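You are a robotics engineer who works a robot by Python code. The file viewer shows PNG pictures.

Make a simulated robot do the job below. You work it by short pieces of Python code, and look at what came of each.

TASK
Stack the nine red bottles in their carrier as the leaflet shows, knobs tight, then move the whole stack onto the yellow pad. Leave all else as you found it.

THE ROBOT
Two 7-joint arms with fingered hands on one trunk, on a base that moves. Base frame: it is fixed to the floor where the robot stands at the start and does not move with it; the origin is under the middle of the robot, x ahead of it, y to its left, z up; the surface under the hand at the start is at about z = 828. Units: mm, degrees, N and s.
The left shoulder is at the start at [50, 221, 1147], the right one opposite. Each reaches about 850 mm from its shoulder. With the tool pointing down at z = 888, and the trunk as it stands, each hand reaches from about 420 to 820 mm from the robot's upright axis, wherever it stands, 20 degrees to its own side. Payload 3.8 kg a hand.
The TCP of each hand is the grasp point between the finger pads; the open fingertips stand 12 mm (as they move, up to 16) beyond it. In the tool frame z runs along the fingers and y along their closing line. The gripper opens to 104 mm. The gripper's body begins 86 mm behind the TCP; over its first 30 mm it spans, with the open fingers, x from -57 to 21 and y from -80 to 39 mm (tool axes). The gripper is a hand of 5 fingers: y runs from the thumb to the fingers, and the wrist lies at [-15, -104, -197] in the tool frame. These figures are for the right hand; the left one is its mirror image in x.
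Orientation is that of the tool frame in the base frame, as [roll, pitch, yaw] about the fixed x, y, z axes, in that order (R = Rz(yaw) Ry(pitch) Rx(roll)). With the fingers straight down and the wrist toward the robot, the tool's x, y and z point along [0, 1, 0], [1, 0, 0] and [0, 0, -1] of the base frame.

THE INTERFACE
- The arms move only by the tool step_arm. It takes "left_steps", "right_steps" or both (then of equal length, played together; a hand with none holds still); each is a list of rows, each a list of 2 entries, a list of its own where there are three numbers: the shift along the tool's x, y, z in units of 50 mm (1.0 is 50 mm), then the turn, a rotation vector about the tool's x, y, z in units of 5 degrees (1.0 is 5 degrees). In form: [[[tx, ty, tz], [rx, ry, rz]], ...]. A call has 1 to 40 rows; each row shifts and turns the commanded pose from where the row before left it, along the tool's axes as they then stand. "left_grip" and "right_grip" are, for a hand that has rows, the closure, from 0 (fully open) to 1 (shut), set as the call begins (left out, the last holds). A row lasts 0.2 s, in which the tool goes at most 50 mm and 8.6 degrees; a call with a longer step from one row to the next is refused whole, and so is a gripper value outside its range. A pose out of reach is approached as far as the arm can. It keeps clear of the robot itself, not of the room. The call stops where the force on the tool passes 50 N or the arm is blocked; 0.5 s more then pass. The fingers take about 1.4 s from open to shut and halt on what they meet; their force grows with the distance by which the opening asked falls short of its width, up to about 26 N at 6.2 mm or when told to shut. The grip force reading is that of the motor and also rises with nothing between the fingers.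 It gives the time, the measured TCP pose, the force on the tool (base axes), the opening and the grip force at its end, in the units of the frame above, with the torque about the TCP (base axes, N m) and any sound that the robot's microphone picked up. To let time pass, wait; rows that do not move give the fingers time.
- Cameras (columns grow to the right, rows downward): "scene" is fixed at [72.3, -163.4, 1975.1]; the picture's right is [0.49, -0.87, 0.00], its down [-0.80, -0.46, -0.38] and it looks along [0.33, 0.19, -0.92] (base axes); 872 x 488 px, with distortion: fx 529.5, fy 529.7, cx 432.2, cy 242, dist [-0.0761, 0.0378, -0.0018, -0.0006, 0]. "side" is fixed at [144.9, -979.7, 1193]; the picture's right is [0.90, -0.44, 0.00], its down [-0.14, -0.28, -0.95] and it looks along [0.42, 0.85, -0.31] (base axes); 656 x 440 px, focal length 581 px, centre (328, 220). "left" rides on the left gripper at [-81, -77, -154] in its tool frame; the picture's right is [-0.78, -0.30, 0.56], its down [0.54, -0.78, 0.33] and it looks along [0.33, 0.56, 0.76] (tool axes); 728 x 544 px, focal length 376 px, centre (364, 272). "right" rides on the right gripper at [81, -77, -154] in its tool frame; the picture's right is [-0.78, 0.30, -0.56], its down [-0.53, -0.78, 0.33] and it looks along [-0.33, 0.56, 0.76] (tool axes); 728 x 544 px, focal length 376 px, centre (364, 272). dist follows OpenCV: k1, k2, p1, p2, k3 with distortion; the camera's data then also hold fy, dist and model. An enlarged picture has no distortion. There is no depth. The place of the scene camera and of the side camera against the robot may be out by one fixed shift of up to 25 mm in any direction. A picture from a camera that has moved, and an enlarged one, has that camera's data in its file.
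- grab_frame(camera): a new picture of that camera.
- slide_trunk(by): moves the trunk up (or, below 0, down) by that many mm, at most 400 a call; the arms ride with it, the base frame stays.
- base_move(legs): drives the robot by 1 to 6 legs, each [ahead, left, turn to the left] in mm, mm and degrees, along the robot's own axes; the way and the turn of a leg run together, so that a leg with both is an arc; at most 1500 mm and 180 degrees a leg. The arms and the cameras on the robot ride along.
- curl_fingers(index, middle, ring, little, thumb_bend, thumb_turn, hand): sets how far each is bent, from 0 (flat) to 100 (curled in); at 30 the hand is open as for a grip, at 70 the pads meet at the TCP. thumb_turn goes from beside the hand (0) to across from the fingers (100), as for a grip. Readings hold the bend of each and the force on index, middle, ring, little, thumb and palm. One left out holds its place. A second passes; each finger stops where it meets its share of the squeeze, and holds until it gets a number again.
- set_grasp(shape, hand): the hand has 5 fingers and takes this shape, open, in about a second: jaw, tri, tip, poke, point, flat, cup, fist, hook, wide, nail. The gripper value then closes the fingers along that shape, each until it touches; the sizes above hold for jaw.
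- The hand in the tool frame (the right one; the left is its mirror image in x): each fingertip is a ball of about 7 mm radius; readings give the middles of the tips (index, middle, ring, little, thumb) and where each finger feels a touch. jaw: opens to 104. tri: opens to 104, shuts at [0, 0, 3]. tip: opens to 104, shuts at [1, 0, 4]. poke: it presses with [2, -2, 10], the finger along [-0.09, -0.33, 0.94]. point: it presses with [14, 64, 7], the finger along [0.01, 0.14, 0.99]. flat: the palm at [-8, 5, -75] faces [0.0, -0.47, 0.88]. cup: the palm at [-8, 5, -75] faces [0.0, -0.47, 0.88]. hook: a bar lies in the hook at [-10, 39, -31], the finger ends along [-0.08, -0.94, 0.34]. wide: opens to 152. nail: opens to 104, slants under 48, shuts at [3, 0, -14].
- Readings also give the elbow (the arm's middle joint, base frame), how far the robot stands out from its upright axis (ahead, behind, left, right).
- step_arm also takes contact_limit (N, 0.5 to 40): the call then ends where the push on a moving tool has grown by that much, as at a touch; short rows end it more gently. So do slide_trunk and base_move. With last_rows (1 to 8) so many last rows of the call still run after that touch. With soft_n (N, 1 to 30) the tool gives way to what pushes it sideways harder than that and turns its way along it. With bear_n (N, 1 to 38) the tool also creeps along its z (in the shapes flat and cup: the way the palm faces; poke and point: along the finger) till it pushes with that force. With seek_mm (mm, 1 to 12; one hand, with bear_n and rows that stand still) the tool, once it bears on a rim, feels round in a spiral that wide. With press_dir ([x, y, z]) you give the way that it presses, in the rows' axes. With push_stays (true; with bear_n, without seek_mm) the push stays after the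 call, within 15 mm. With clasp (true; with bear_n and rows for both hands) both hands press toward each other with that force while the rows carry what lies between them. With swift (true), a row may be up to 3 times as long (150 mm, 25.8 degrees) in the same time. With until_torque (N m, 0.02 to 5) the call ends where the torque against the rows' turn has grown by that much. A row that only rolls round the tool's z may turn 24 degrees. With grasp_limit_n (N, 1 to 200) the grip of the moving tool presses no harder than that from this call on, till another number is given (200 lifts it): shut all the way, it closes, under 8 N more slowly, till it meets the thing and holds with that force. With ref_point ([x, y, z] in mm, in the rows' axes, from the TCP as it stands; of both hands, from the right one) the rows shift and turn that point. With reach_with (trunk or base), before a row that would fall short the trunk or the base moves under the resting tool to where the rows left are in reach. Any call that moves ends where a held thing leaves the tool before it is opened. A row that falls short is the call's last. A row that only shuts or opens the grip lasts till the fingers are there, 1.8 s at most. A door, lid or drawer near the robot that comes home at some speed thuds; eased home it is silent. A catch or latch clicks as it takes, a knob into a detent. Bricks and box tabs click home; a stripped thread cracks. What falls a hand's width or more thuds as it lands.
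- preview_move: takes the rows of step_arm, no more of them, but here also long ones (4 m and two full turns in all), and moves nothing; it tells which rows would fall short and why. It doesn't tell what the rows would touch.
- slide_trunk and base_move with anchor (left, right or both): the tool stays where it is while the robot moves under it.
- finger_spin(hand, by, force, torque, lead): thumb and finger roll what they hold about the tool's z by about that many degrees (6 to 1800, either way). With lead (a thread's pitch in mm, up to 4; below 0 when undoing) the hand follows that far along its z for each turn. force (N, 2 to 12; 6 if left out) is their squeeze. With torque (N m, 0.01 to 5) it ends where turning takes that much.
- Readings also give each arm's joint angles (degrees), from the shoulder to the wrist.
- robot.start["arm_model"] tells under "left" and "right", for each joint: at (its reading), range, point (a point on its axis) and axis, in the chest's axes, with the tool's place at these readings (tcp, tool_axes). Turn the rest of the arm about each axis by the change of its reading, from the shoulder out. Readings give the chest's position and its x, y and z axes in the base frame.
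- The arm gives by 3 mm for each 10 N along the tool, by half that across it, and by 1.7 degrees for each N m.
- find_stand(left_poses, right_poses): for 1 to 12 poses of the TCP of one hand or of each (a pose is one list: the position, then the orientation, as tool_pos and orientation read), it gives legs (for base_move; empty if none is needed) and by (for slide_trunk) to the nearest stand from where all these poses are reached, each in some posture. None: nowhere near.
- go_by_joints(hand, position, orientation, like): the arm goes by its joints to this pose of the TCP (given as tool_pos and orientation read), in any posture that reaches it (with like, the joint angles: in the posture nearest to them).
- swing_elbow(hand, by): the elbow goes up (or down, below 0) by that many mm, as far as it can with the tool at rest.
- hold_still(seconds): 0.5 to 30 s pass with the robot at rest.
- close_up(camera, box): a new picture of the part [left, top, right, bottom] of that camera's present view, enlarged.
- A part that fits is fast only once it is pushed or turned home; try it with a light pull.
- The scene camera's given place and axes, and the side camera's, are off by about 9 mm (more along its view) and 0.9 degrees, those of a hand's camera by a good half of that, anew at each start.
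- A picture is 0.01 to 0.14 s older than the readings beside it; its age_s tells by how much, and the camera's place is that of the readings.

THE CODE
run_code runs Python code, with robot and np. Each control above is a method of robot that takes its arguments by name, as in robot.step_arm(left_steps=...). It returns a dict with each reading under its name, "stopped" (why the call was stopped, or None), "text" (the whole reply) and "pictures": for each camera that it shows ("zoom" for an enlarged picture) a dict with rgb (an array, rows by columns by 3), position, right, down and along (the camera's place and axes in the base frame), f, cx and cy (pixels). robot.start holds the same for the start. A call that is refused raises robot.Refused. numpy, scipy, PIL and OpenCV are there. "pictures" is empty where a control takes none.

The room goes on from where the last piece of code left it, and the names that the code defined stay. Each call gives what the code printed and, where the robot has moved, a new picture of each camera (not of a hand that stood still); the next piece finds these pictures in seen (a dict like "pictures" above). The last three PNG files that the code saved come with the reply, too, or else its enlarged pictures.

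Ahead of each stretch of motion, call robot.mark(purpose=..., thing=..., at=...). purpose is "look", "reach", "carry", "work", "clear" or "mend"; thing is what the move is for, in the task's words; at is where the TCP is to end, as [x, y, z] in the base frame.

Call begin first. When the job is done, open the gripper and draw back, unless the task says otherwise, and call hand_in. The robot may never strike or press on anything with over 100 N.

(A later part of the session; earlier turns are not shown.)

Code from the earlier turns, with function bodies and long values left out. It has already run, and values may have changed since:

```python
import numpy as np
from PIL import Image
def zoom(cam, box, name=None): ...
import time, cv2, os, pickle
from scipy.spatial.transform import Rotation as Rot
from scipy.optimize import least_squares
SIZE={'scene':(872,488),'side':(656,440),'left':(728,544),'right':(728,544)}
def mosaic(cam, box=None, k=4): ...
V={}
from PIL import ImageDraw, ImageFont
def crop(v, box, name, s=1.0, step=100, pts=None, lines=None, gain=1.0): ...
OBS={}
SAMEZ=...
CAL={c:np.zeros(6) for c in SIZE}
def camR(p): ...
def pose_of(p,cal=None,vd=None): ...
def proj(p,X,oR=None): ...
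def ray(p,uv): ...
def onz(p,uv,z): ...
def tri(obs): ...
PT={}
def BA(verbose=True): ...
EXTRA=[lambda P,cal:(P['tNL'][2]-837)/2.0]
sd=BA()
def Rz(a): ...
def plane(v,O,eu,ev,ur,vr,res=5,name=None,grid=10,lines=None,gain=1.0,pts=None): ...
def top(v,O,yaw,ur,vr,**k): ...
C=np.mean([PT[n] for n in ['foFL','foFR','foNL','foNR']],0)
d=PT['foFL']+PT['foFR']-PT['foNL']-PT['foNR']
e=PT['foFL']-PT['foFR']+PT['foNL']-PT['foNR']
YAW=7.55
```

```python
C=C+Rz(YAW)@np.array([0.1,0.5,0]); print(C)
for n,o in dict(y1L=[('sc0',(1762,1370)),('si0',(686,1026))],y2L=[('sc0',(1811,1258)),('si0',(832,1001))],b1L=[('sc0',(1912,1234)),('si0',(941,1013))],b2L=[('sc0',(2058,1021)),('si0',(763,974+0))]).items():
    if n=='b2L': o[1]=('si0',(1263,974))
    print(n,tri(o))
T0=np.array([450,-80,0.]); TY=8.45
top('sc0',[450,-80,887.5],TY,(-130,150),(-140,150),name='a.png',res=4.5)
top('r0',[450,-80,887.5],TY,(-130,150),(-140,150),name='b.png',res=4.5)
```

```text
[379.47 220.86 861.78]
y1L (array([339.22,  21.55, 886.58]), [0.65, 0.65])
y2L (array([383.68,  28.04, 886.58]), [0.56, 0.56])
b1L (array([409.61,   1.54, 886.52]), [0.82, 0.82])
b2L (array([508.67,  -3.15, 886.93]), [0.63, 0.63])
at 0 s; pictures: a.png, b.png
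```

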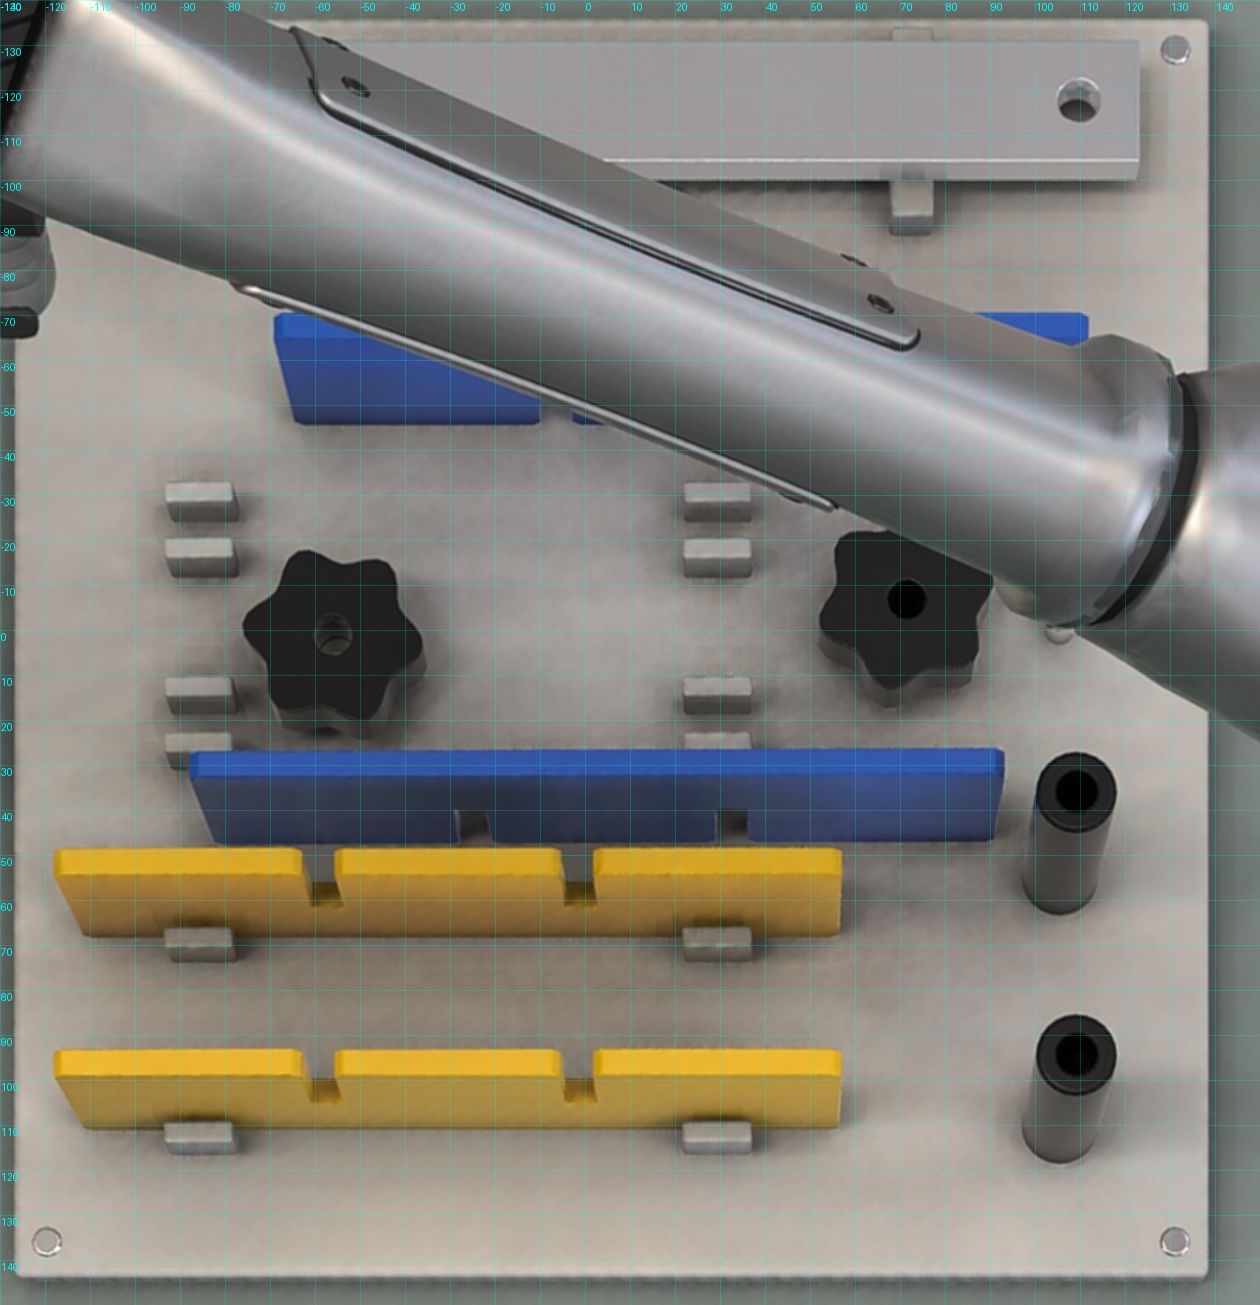

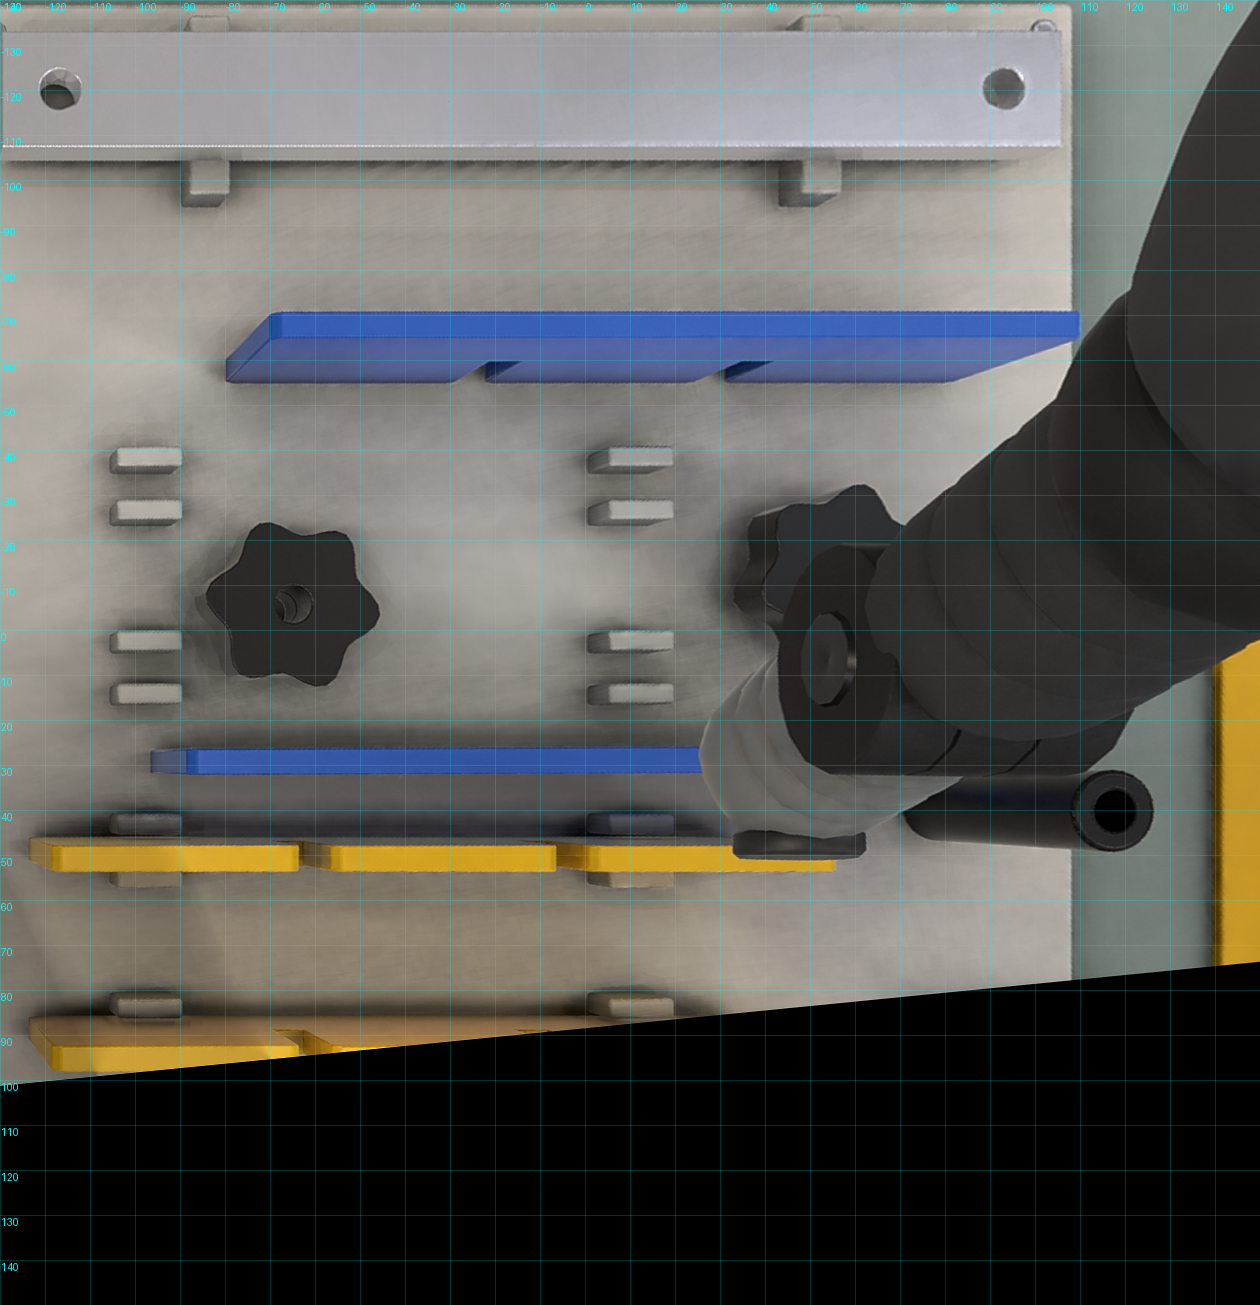

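```python
top('sc0',[C[0],C[1],1067.3],YAW,(-400,-170),(-130,100),name='a.png',res=4.5)
top('sc0',[636.5,248.5,865.3],8.4,(-140,140),(-100,100),name='b.png',res=4.5)
R=Rz(YAW)
# side elevation through the two rods
im1=plane('si0',[*PT['rodL'][:2],0],[0.9,-0.436,0],[0,0,-1],(-30,30),(-1125,-825),res=4)
im2=plane('si0',[*PT['capNR'][:2],0],[0.994,-0.108,0],[0,0,-1],(-40,40),(-1125,-825),res=4)
im3=plane('si0',[*PT['sp1'][:2],0],[0.96,-0.277,0],[0,0,-1],(-40,40),(-1125,-825),res=4)
im4=plane('si0',[*PT['knob2'][:2],0],[0.929,-0.37,0],[0,0,-1],(-40,40),(-1125,-825),res=4)
def hcat(ims,name):
    W=sum(i.width for i in ims);H=max(i.height for i in ims); o=Image.new('RGB',(W,H)); x=0
    for i in ims: o.paste(i,(x,0)); x+=i.width
    o.save(name); return o
hcat([im1,im2,im3,im4],'c.png');
```

```text
at 0 s; pictures: a.png, b.png, c.png
```

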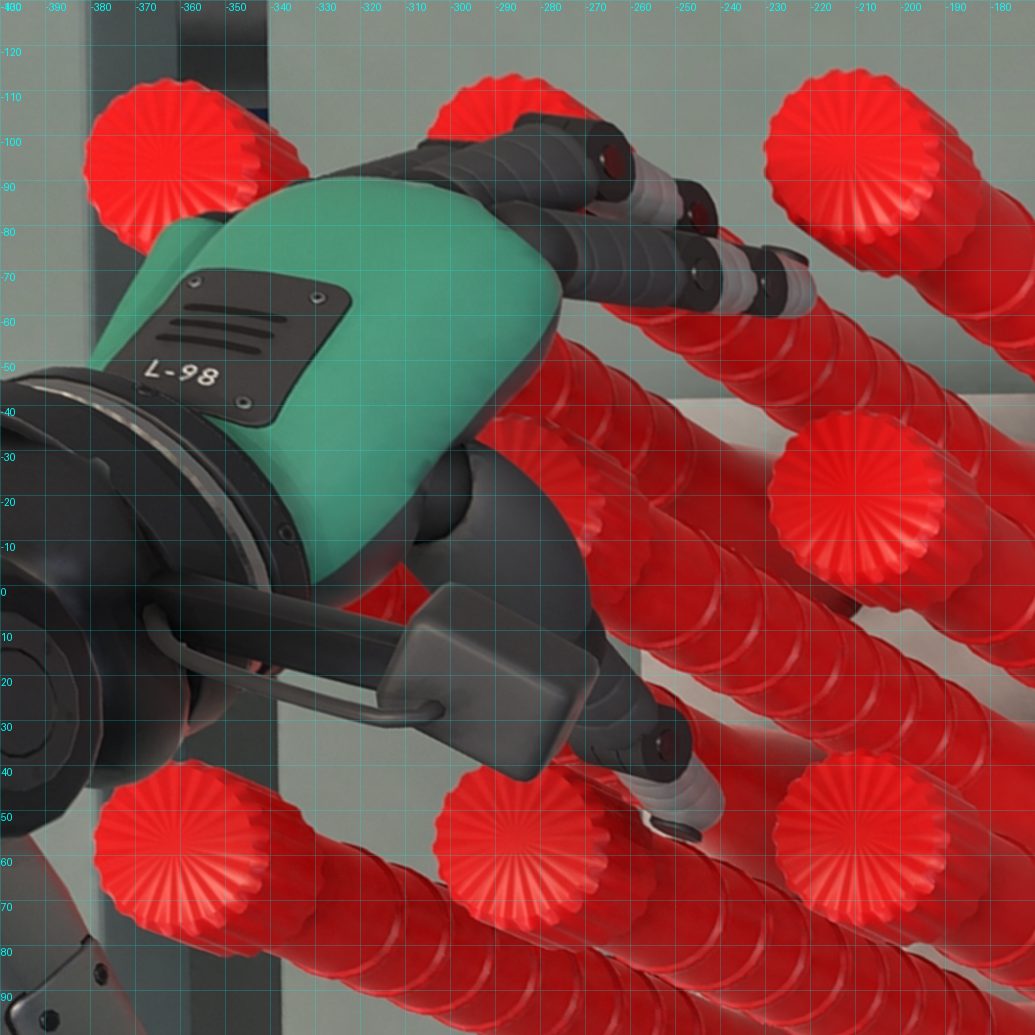

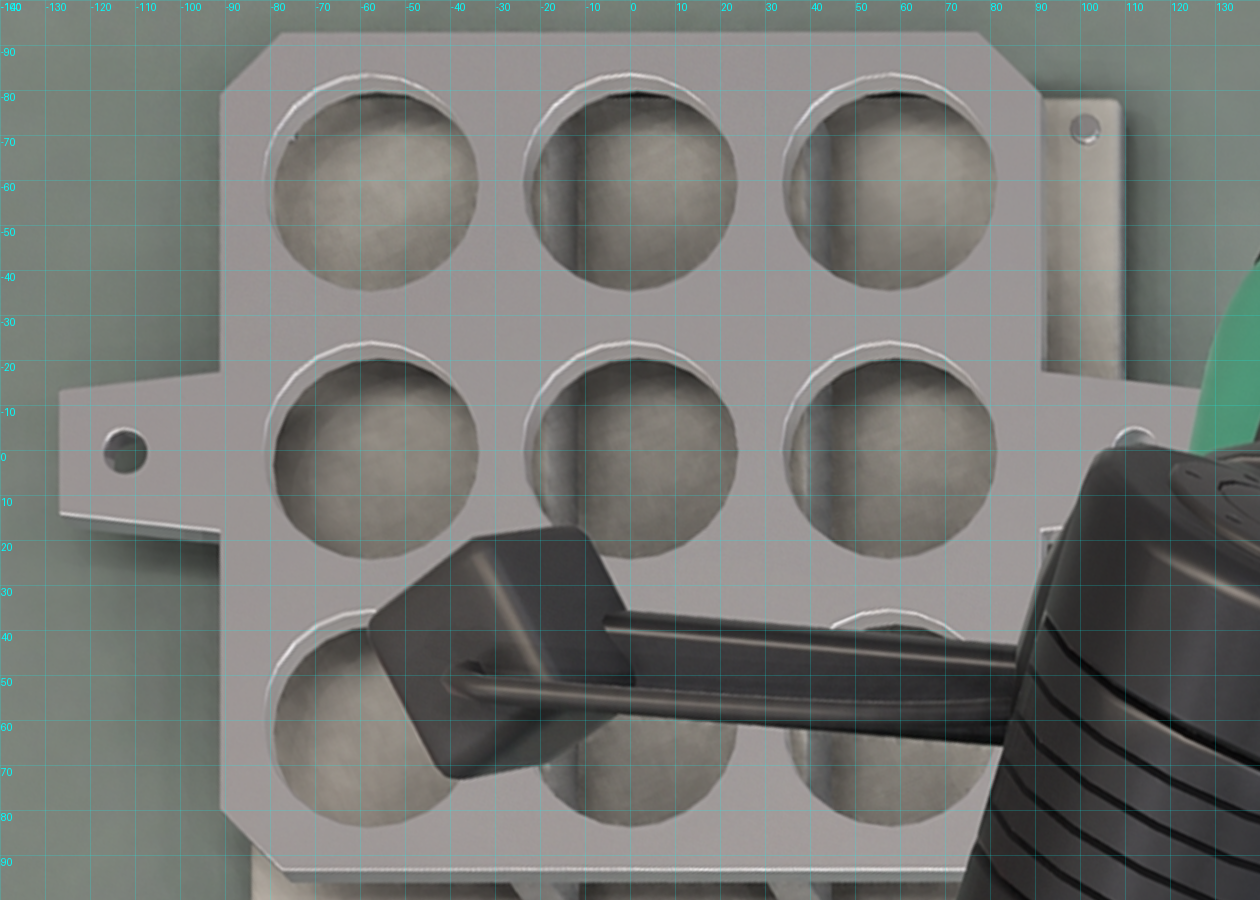

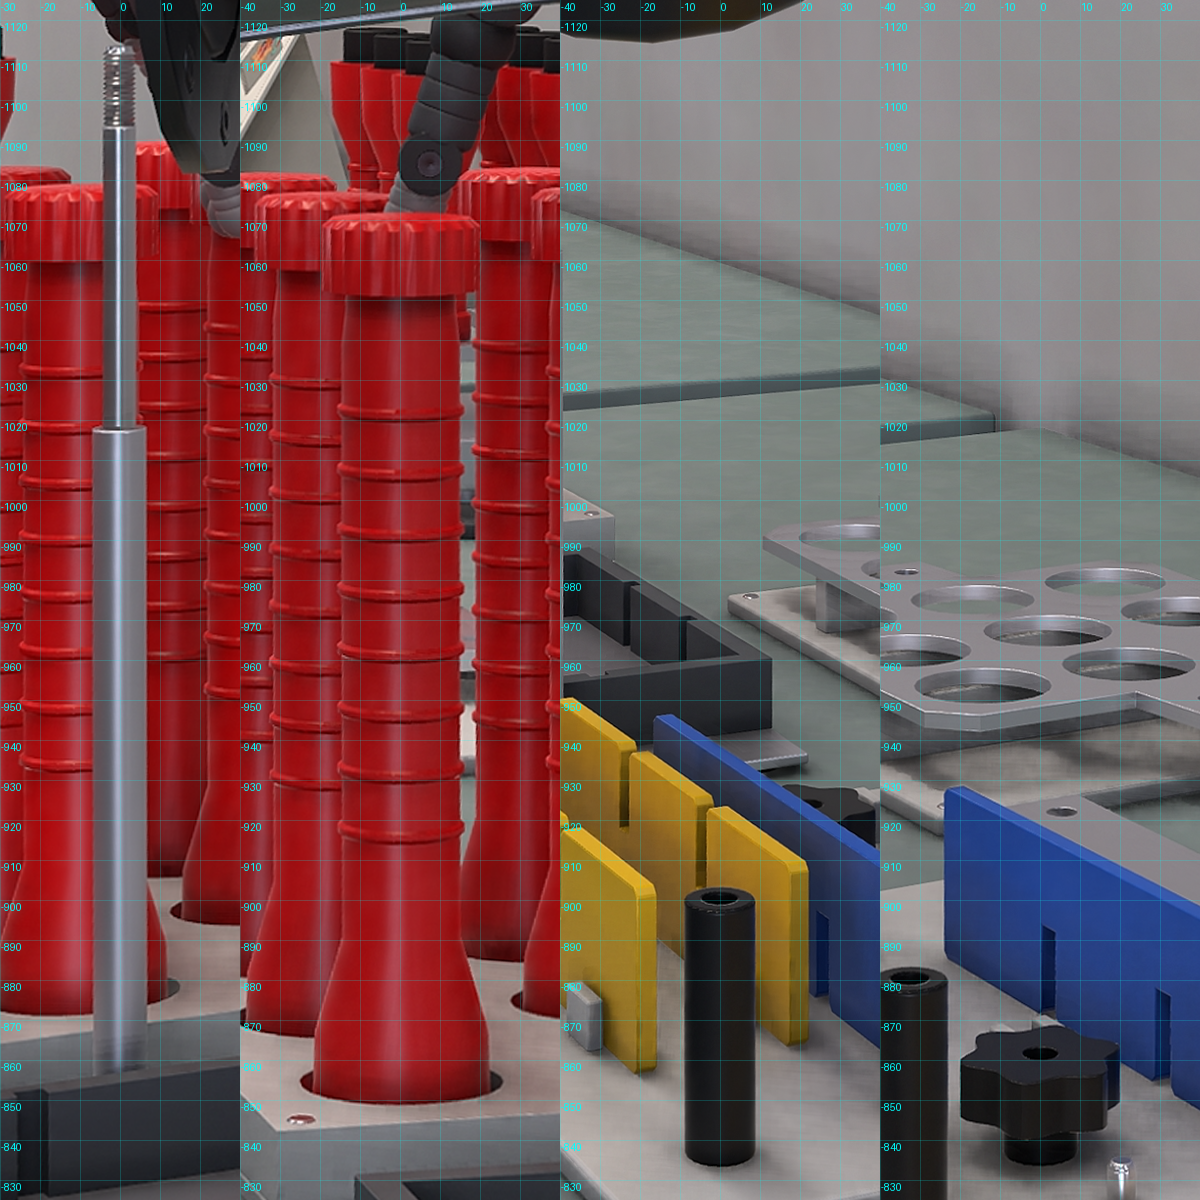

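```python
AM=robot.start['arm_model']
def T_of(pos,rpy):
    T=np.eye(4);T[:3,:3]=Rot.from_euler('xyz',rpy,degrees=True).as_matrix();T[:3,3]=pos;return T
def rpy_of(T): return Rot.from_matrix(T[:3,:3]).as_euler('xyz',degrees=True)
def pose6(T): return [float(a) for a in list(T[:3,3])+list(rpy_of(T))]
def ortho(R):
    u,s,vt=np.linalg.svd(R); return u@vt
def rod(a,t):
    K=np.array([[0,-a[2],a[1]],[a[2],0,-a[0]],[-a[1],a[0],0]]); return np.eye(3)+np.sin(t)*K+(1-np.cos(t))*K@K
_A={h:dict(ax=[np.array(a)/np.linalg.norm(a) for a in AM[h]['axis']],pt=np.array(AM[h]['point']),at=np.array(AM[h]['at']),rg=np.array(AM[h]['range']),tcp=np.array(AM[h]['tcp']),R=ortho(np.array(AM[h]['tool_axes']).T)) for h in AM}
def fk(h,q):
    m=_A[h]; R=np.eye(3); t=np.zeros(3); P=[];AX=[]
    for i in range(7):
        P.append(R@m['pt'][i]+t); AX.append(R@m['ax'][i])
        Ri=rod(m['ax'][i],np.radians(q[i]-m['at'][i])); t=R@(m['pt'][i]-Ri@m['pt'][i])+t; R=R@Ri
    T=np.eye(4);T[:3,:3]=R@m['R'];T[:3,3]=R@m['tcp']+t
    return T,np.array(P),np.array(AX)
def chestT(r):
    T=np.eye(4);T[:3,:3]=ortho(np.array(r['chest axes']).T);T[:3,3]=r['chest position'];return T
def ik(h,Tc,q0,w=0.02,it=60):
    m=_A[h]; q=np.array(q0,float); mid=m['rg'].mean(1); hw=(m['rg'][:,1]-m['rg'][:,0])/2
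    for k in range(it):
        T,P,AX=fk(h,q)
        e=np.r_[(Tc[:3,3]-T[:3,3])/200,Rot.from_matrix(Tc[:3,:3]@T[:3,:3].T).as_rotvec()]
        J=np.vstack([np.cross(AX,T[:3,3]-P).T/200,AX.T])
        Ji=J.T@np.linalg.inv(J@J.T+1e-4*np.eye(6))
        g=-((q-mid)/hw)**5*w*10*(k<it-8)
        dq=Ji@e+(np.eye(7)-Ji@J)@g
        dq*=min(1,0.3/max(1e-9,np.abs(dq).max()))
        q=np.clip(q+np.degrees(dq),m['rg'][:,0],m['rg'][:,1])
    T,P,AX=fk(h,q); err=np.linalg.norm(Tc[:3,3]-T[:3,3])+np.degrees(np.linalg.norm(Rot.from_matrix(Tc[:3,:3]@T[:3,:3].T).as_rotvec()))
    return q,err,np.minimum(q-m['rg'][:,0],m['rg'][:,1]-q).min(),P
CH0=chestT(robot.start)
for h in AM:
    T,P,AX=fk(h,AM[h]['at']); print(h,(CH0@T)[:3,3],(CH0[:3,:3]@P.T).T+CH0[:3,3])
def W(x,y,z=0,O=None,yaw=None):
    O=C if O is None else O; yaw=YAW if yaw is None else yaw
    return np.array([O[0],O[1],0])+Rz(yaw)@np.array([x,y,z],float)
def tool(pos,yaw,ty=0,tx=0):
    """fingers down, tool y along heading yaw; then turned about tool y and tool x"""
    T=T_of(pos,[180,0,90+yaw]); T[:3,:3]=T[:3,:3]@Rot.from_euler('YX',[ty,tx],degrees=True).as_matrix(); return T
TR=lambda x,y,z:W(x,y,z,[450,-80],8.45)
PL=lambda x,y,z:W(x,y,z,[636.5,248.5],8.4)
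poses={'right':dict(Y1=tool(TR(-95.8,30.9,876),8.45),Y2=tool(TR(-51,30.9,876),8.45),Yn=tool(W(-30,0,876),YAW),Yf=tool(W(30,0,876),YAW),
  B1=tool(TR(-29,-2,876),8.45,-30),B2=tool(TR(68,-21,876),8.45,-30),Bl=tool(W(0,29,876),YAW+90,-30),Br=tool(W(0,-29,876),YAW+90,-30),
  ear=tool(PL(0,-119,862),8.4,20),earUp=tool(W(0,-119,1130),YAW,20),sp1=tool([369,-201.6,890],8),spR=tool(W(0,-112,1180),8),bar=tool([579,-60,854],8.45),barUp=tool(W(0,0,1130),YAW),k2=tool([476,-149,855],8),kR=tool(W(0,-112,1135),8),pad=tool([481,-420,1095],8)),
 'left':dict(bNR=tool(W(-56,210,1060),YAW-45),bFL=tool(W(94,362,1060),YAW-45),bNL=tool(W(-57,360,1130),YAW-45),cFR=tool(W(60,-58,1130),YAW-45),cNR=tool(W(-60,-58,1130),YAW-45),cNL=tool(W(-60,58,1060),YAW-45),
  ear=tool(PL(0,119,862),8.4,-20),earUp=tool(W(0,119,1130),YAW,-20),kL=tool(W(0,112,1135),8))}
print(tool([0,0,0],90,-30)[:3,:3], tool([0,0,0],0,20)[:3,:3])
def stand(dx,dy,dz,a):
    T=np.eye(4);T[:3,:3]=Rz(a);T[:3,3]=[dx,dy,dz]; return T@CH0
for st in [(0,0,0,0),(0,0,150,0),(-100,100,100,7.5),(-120,130,150,7.5),(-60,130,180,7.5),(-150,150,80,7.5)]:
    Ci=np.linalg.inv(stand(*st)); print(st)
    for h in poses:
        o=[]
        for n,T in poses[h].items():
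            q,err,mg,P=ik(h,Ci@T,[30,50,-50,100,-70,100,0] if h=='right' else [30,50,50,100,70,-100,0])
            o.append('%s %s'%(n,('%d'%mg if err<1 else 'X%d'%err)))
        print('  ',h,', '.join(o))
```

```text
left [ 367.51  468.99 1055.56] [[  49.93  152.3  1146.99]
 [  49.94  221.4  1147.08]
 [  42.38  294.69 1099.66]
 [  45.19  478.69 1005.91]
 [ 120.82  499.39 1081.6 ]
 [ 263.08  484.21 1252.76]
 [ 296.22  484.21 1208.84]]
right [ 473.46    3.1  1137.79] [[  49.93 -151.8  1147.02]
 [  49.93 -220.8  1147.02]
 [ 131.97 -251.3  1151.4 ]
 [ 331.59 -298.1  1176.41]
 [ 363.17 -208.99 1230.79]
 [ 369.04  -11.88 1335.09]
 [ 402.18  -11.88 1291.17]]
[[-0.87  0.    0.5 ]
 [ 0.    1.    0.  ]
 [-0.5   0.   -0.87]] [[ 0.    1.    0.  ]
 [ 0.94 -0.    0.34]
 [ 0.34  0.   -0.94]]
(0, 0, 0, 0)
   right Y1 X3, Y2 7, Yn 7, Yf 8, B1 18, B2 28, Bl 11, Br 12, ear 24, earUp 27, sp1 X45, spR 26, bar 35, barUp 12, k2 19, kR 29, pad 1
   left bNR 16, bFL 24, bNL 0, cFR 25, cNR 4, cNL 0, ear 46, earUp 13, kL 10
(0, 0, 150, 0)
   right Y1 X13, Y2 0, Yn 5, Yf 5, B1 15, B2 19, Bl 0, Br 3, ear X13, earUp 19, sp1 X16, spR 31, bar 19, barUp 10, k2 4, kR 30, pad 3
   left bNR 16, bFL 32, bNL 15, cFR 15, cNR X73, cNL X29, ear 46, earUp 4, kL X15
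(-100, 100, 100, 7.5)
   right Y1 8, Y2 13, Yn 25, Yf 28, B1 10, B2 17, Bl 18, Br 24, ear X37, earUp 21, sp1 21, spR 30, bar 40, barUp 35, k2 27, kR 27, pad X37
   left bNR 20, bFL 33, bNL 31, cFR 39, cNR 22, cNL 14, ear X6, earUp 19, kL 21
(-120, 130, 150, 7.5)
   right Y1 4, Y2 10, Yn 18, Yf 22, B1 5, B2 14, Bl 22, Br 30, ear X109, earUp 22, sp1 22, spR 28, bar 32, barUp 38, k2 29, kR 26, pad X53
   left bNR 22, bFL 36, bNL 37, cFR 41, cNR 27, cNL 19, ear X68, earUp 21, kL 23
(-60, 130, 180, 7.5)
   right Y1 X33, Y2 X7, Yn 13, Yf 15, B1 X5, B2 6, Bl 12, Br 19, ear X12, earUp 9, sp1 X3, spR 15, bar 27, barUp 27, k2 15, kR 14, pad X51
   left bNR 11, bFL 39, bNL 27, cFR 39, cNR 14, cNL 7, ear 22, earUp 8, kL 10
(-150, 150, 80, 7.5)
   right Y1 20, Y2 25, Yn 25, Yf 29, B1 12, B2 21, Bl 31, Br 39, ear X99, earUp 30, sp1 27, spR 32, bar 18, barUp 36, k2 27, kR 34, pad X69
   left bNR 26, bFL 33, bNL 33, cFR 37, cNR 38, cNL 25, ear X62, earUp 30, kL 27
at 0 s; pictures: none, as the robot has not moved
```

```python
LOG=[]
def show(r,hands=('left','right')):
    global LAST
    LAST=r; LOG.append({k:v for k,v in r.items() if k!='pictures'})
    print('t',r.get('clock'),'stopped:',r.get('stopped'))
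    for h in hands:
        if h+'_tool_pos' in r:
            print(' ',h,r[h+'_tool_pos'],r[h+'_orientation'],'F',r[h+'_ft_force'],'M',r[h+'_torque'],'gap',r[h+'_finger_gap'],'gf',r[h+'_finger_force'],'ff',r[h+'_finger forces'],'q',r[h+'_joint angles'])
    known=('clock','left_','right_','trunk travel','robot x','stands out','chest ')
    ex=[l for l in r['text'].split('\n') if not l.startswith(known)]
    if ex: print('  ',ex)
    return r
robot.mark(purpose="reach",thing="first yellow divider",at=[351,-64,876])
r=show(robot.slide_trunk(by=55))
print(r['chest position'],r['chest axes'])
assert r['left_tool_pos'][2]>1100
r=show(robot.base_move(legs=[[-95,97,7.5]]))
print(r['text'])
```

```text
t 1.3 stopped: None
  left [369.1, 469.2, 1109.3] [-179.9, 0.1, 90.0] F [0.0, -0.2, 0.8] M [0.0, -0.01, 0.01] gap 103.8 gf 0.1 ff [0.0, 0.0, 0.0, 0.0, 0.0, 0.0] q [6.7, 53.3, 44.9, 119.7, 65.6, -107.0, 1.9]
  right [475.1, 3.0, 1191.0] [-179.9, 0.1, 90.1] F [-0.6, -0.6, 0.5] M [-0.03, -0.03, 0.02] gap 103.7 gf 0.0 ff [0.0, 0.0, 0.0, 0.0, 0.0, 0.0] q [109.2, 24.3, -74.7, 102.0, -109.0, 99.5, -106.8]
[-6.2, -0.1, 1208.2] [[0.9965, 0.0, -0.0834], [0.0, 1.0, -0.0001], [0.0834, 0.0001, 0.9965]]
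t 3.0 stopped: None
  left [206.4, 600.5, 1111.1] [-179.9, -0.1, 97.3] F [1.0, 0.1, -0.4] M [0.01, 0.03, 0.03] gap 103.8 gf 0.1 ff [0.1, 0.1, 0.0, 0.0, 0.0, 0.0] q [6.8, 53.4, 44.9, 119.7, 65.7, -107.0, 2.0]
  right [371.6, 153.0, 1191.6] [-179.7, 0.1, 97.4] F [0.3, -1.0, 0.6] M [0.03, -0.01, 0.03] gap 103.7 gf 0.1 ff [0.1, 0.0, 0.0, 0.1, 0.1, 0.0] q [109.3, 24.3, -74.6, 102.0, -109.0, 99.6, -106.8]
clock: 3.0
left_tool_pos: [206.4, 600.5, 1111.1]
left_orientation: [-179.9, -0.1, 97.3]
left_ft_force: [1.0, 0.1, -0.4]
left_torque: [0.01, 0.03, 0.03]
left_finger_gap: 103.8
left_finger_force: 0.1
left_shape: jaw
left_bend: [30.0, 30.0, 30.0, 30.0, 30.0, 97.0]
left_finger forces: [0.1, 0.1, 0.0, 0.0, 0.0, 0.0]
left_fingertips: [[-6.2, 57.3, 2.9], [11.1, 58.6, 4.3], [28.2, 60.2, -0.1], [42.8, 57.1, -18.8], [0.3, -58.7, 1.8]]
left_joint angles: [6.8, 53.4, 44.9, 119.7, 65.7, -107.0, 2.0]
left_elbow: [-97.7, 562.1, 1050.7]
right_tool_pos: [371.6, 153.0, 1191.6]
right_orientation: [-179.7, 0.1, 97.4]
right_ft_force: [0.3, -1.0, 0.6]
right_torque: [0.03, -0.01, 0.03]
right_finger_gap: 103.7
right_finger_force: 0.1
right_shape: jaw
right_bend: [30.0, 30.0, 30.0, 30.0, 30.0, 97.0]
right_finger forces: [0.1, 0.0, 0.0, 0.1, 0.1, 0.0]
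right_fingertips: [[5.4, 57.6, 3.5], [-10.4, 59.3, 4.4], [-27.6, 59.2, -0.5], [-43.0, 57.3, -18.6], [-0.3, -58.4, 2.4]]
right_joint angles: [109.3, 24.3, -74.6, 102.0, -109.0, 99.6, -106.8]
right_elbow: [240.7, -181.7, 1281.6]
trunk travel left (down, up): [-280.0, 177.0]
robot x, y, heading: [-101.9, 91.4, 7.4]
stands out: [552.0, 387.0, 529.0, 383.0]
chest position: [-104.7, 88.9, 1208.5]
chest axes: [[0.9882, 0.1277, -0.085], [-0.1279, 0.9918, 0.002], [0.0846, 0.0089, 0.9964]]
at 3 s; pictures: scene, right, left, side
```

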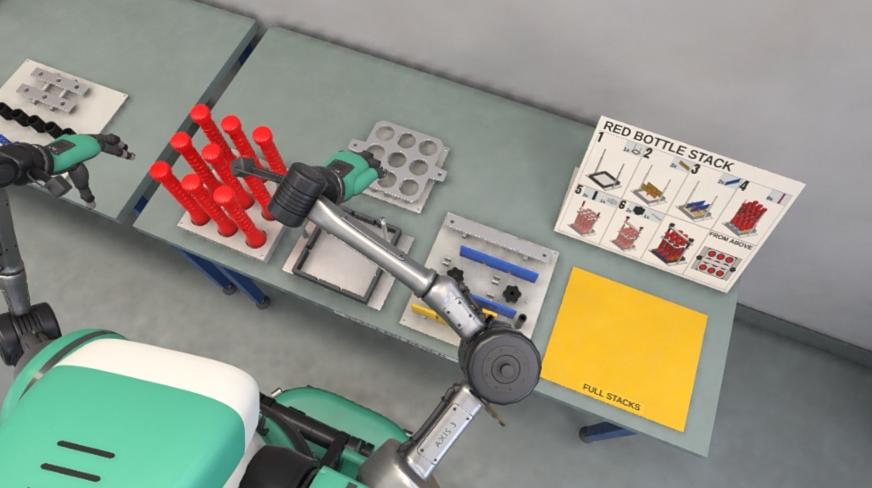

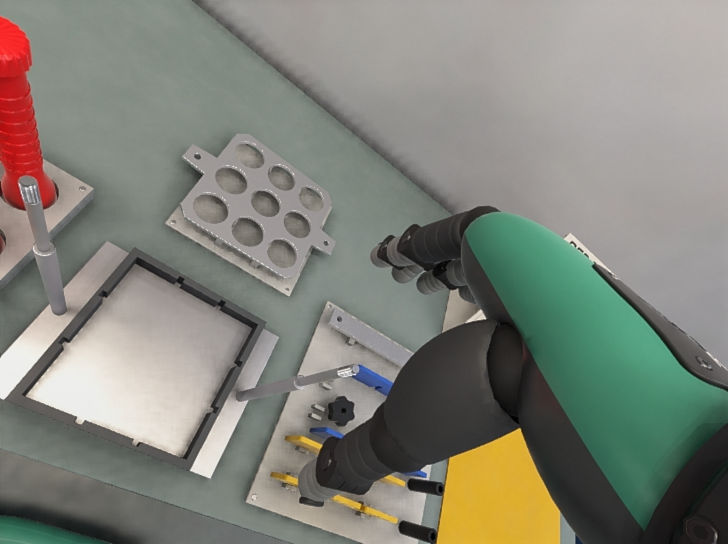

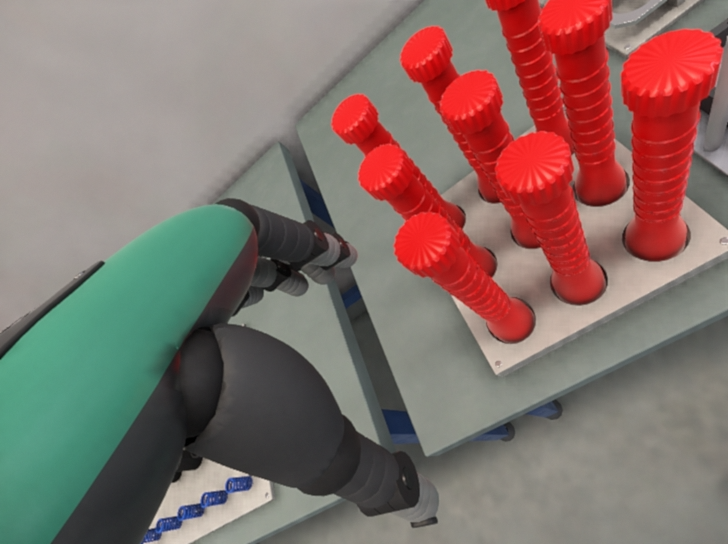

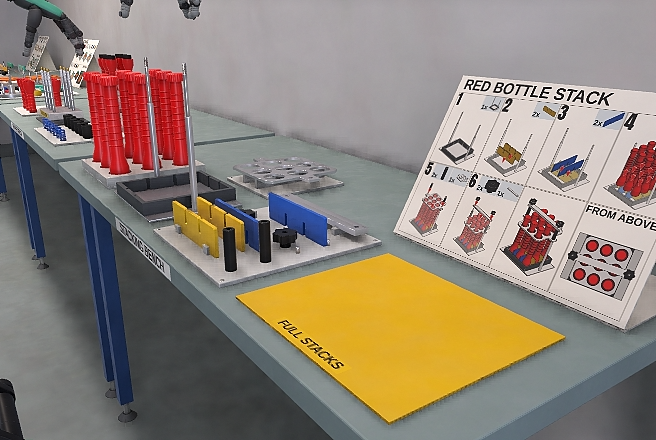

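```python
V['r1']=mosaic('right',[0,100,480,544],4)
V['l1']=mosaic('left',[320,0,728,400],4)
V['sc1']=mosaic('scene',[140,95,300,200],6)
def patch(v,X,half=8,res=10):
    p=V[v] if isinstance(v,str) else v
    a=np.arange(-half*res,half*res+1)/res
    U,Wv=np.meshgrid(a,a); P=np.stack([X[0]-Wv,X[1]-U,np.full_like(U,X[2])],-1)
    q=proj(p,P).astype(np.float32)
    return cv2.remap(p['rgb'],q[...,0],q[...,1],cv2.INTER_CUBIC)
def gmag(im):
    g=cv2.GaussianBlur(cv2.cvtColor(im,cv2.COLOR_RGB2GRAY).astype(np.float32),(0,0),2.5)
    return np.sqrt(np.hypot(cv2.Sobel(g,cv2.CV_32F,1,0),cv2.Sobel(g,cv2.CV_32F,0,1)))
def auto(v,names,search=5,name='a.png',th=4):
    out={};ims=[]
    for n in names:
        X=PT[n]; best=None
        big=patch(v,X,th+search); G=gmag(big)
        for ref in OBS:
            if n in OBS[ref] and ref!=v and V[ref]['cam']!='side':
                Xr=onz(ref,OBS[ref][n],X[2])
                hh=12 if n.startswith('cap') else (6 if n[:3] in('bar','ear','kno') or n[:2]=='sp' else th)
                Gb=gmag(patch(v,X,hh+search))
                c=cv2.matchTemplate(Gb,gmag(patch(ref,Xr,hh)),cv2.TM_CCOEFF_NORMED)
                _,mx,_,loc=cv2.minMaxLoc(c)
                if best is None or mx>best[0]: best=(mx,(loc[0]/10-search,loc[1]/10-search),ref)
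        if best is None: continue
        du,dv=best[1]; Xn=X+np.array([-dv,-du,0]); out[n]=tuple(proj(v,Xn))
        im=Image.fromarray(patch(v,Xn,8)); d=ImageDraw.Draw(im); d.line([(74,80),(86,80)],fill=(255,0,255)); d.line([(80,74),(80,86)],fill=(255,0,255))
        d.text((2,2),'%s %.2f %.1f,%.1f'%(n,best[0],du,dv),fill=(0,255,0)); ims.append(im)
    nc=8; o=Image.new('RGB',(161*min(nc,len(ims)),161*((len(ims)+nc-1)//nc)))
    for i,im in enumerate(ims): o.paste(im,(161*(i%nc),161*(i//nc)))
    if name: o.save(name)
    return out
o1=auto('r1','bFL bFR bNR barL earL earR fiFL fiFR fiNL fiNR foFL foFR foNL foNR kFR knob1 rodL rodR sNL sNR sp1 sp2 tFL tNL'.split())
o2=auto('l1','kNL kNR sNL capNR'.split(),name='b.png')
top('sc1',[C[0],C[1],1069],YAW,(-400,-170),(-130,100),name='c.png',res=4.5)
```

```text
at 3 s; pictures: a.png, b.png, c.png
```

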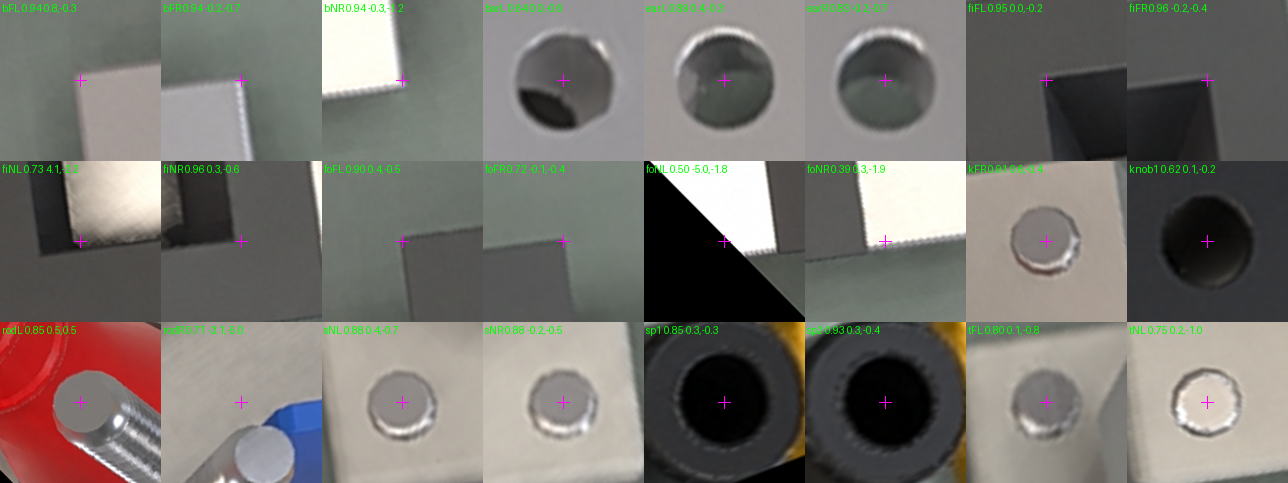

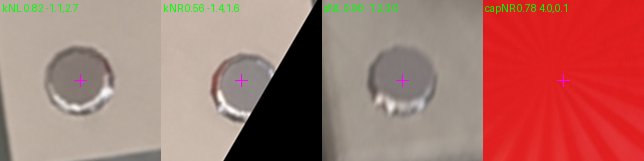

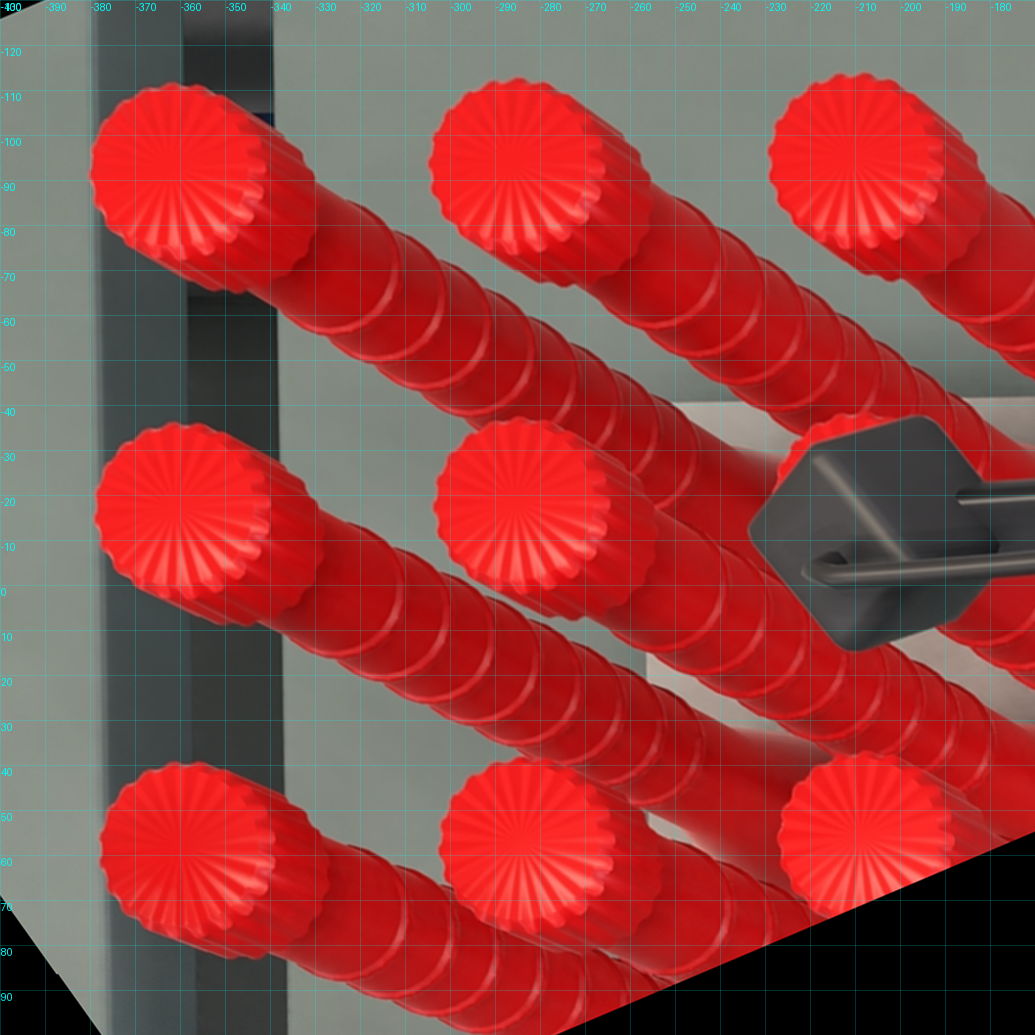

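```python
for n in 'fiNL fiNR foNL foNR'.split(): o1.pop(n)
def nudge(v,o,n,du,dv):
    X=onz(v,o[n],PT[n][2]); o[n]=tuple(proj(v,X+np.array([-dv,-du,0])))
nudge('r1',o1,'rodR',2.4,5.2); nudge('r1',o1,'rodL',0.5,-0.1)
OBS['r1']=o1; o2.pop('capNR'); nudge('l1',o2,'kNR',0.6,0.1); OBS['l1']=o2
CAPW={'FL':(92.2,360.5),'FM':(93.2,285.3),'FR':(94.3,210),'ML':(16.8,359.5),'MM':(17.8,284.3),'MR':(18.8,209),'NL':(-58.5,358.6),'NM':(-57.5,283.2),'NR':(-56.4,208)}
th=np.linspace(0,2*np.pi,49)
circ=lambda u,v,r:list(zip(u+r*np.cos(th),v+r*np.sin(th)))
L=[circ(-y,-x,19.4) for x,y in CAPW.values()]
top('l1',[C[0],C[1],1069],YAW,(-400,-170),(-130,100),name='a.png',res=4.5,lines=L,grid=0)
top('l0',[C[0],C[1],1069],YAW,(-400,-170),(-130,100),name='b.png',res=4.5,lines=L,grid=0)
sd=BA()
```

```text
cost 22.73088772011696 281
scene [17.38  2.06  7.53  0.88 -0.32 -0.82] +- [2.85 2.75 3.87 0.11 0.11 0.15]
side [ 1.79 10.52 15.79 -0.37  0.02  0.17] +- [3.87 2.14 4.54 0.07 0.16 0.07]
left [0.01 1.7  3.91 0.29 0.1  0.28] +- [2.22 2.36 2.22 0.13 0.12 0.15]
right [ 3.47  0.4  -5.57 -0.01 -0.11 -0.17] +- [2.26 2.15 2.22 0.13 0.12 0.15]
r0 [ 0.19 -0.19 -0.05 -0.01 -0.01  0.01]
l0 [-0.44  0.29 -0.29  0.02  0.05 -0.  ]
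r1 [-0.24  0.09  0.19  0.    0.01 -0.  ]
l1 [ 0.46 -0.17  0.2  -0.01 -0.05 -0.01]
sc0 rms 0.7 {}
si0 rms 0.97 {'knob1': [-2.7, 0.6], 'foFL': [2.6, -1.1]}
r0 rms 0.39 {}
l0 rms 0.58 {}
r1 rms 0.49 {}
l1 rms 0.87 {}
at 3 s; pictures: a.png, b.png
```

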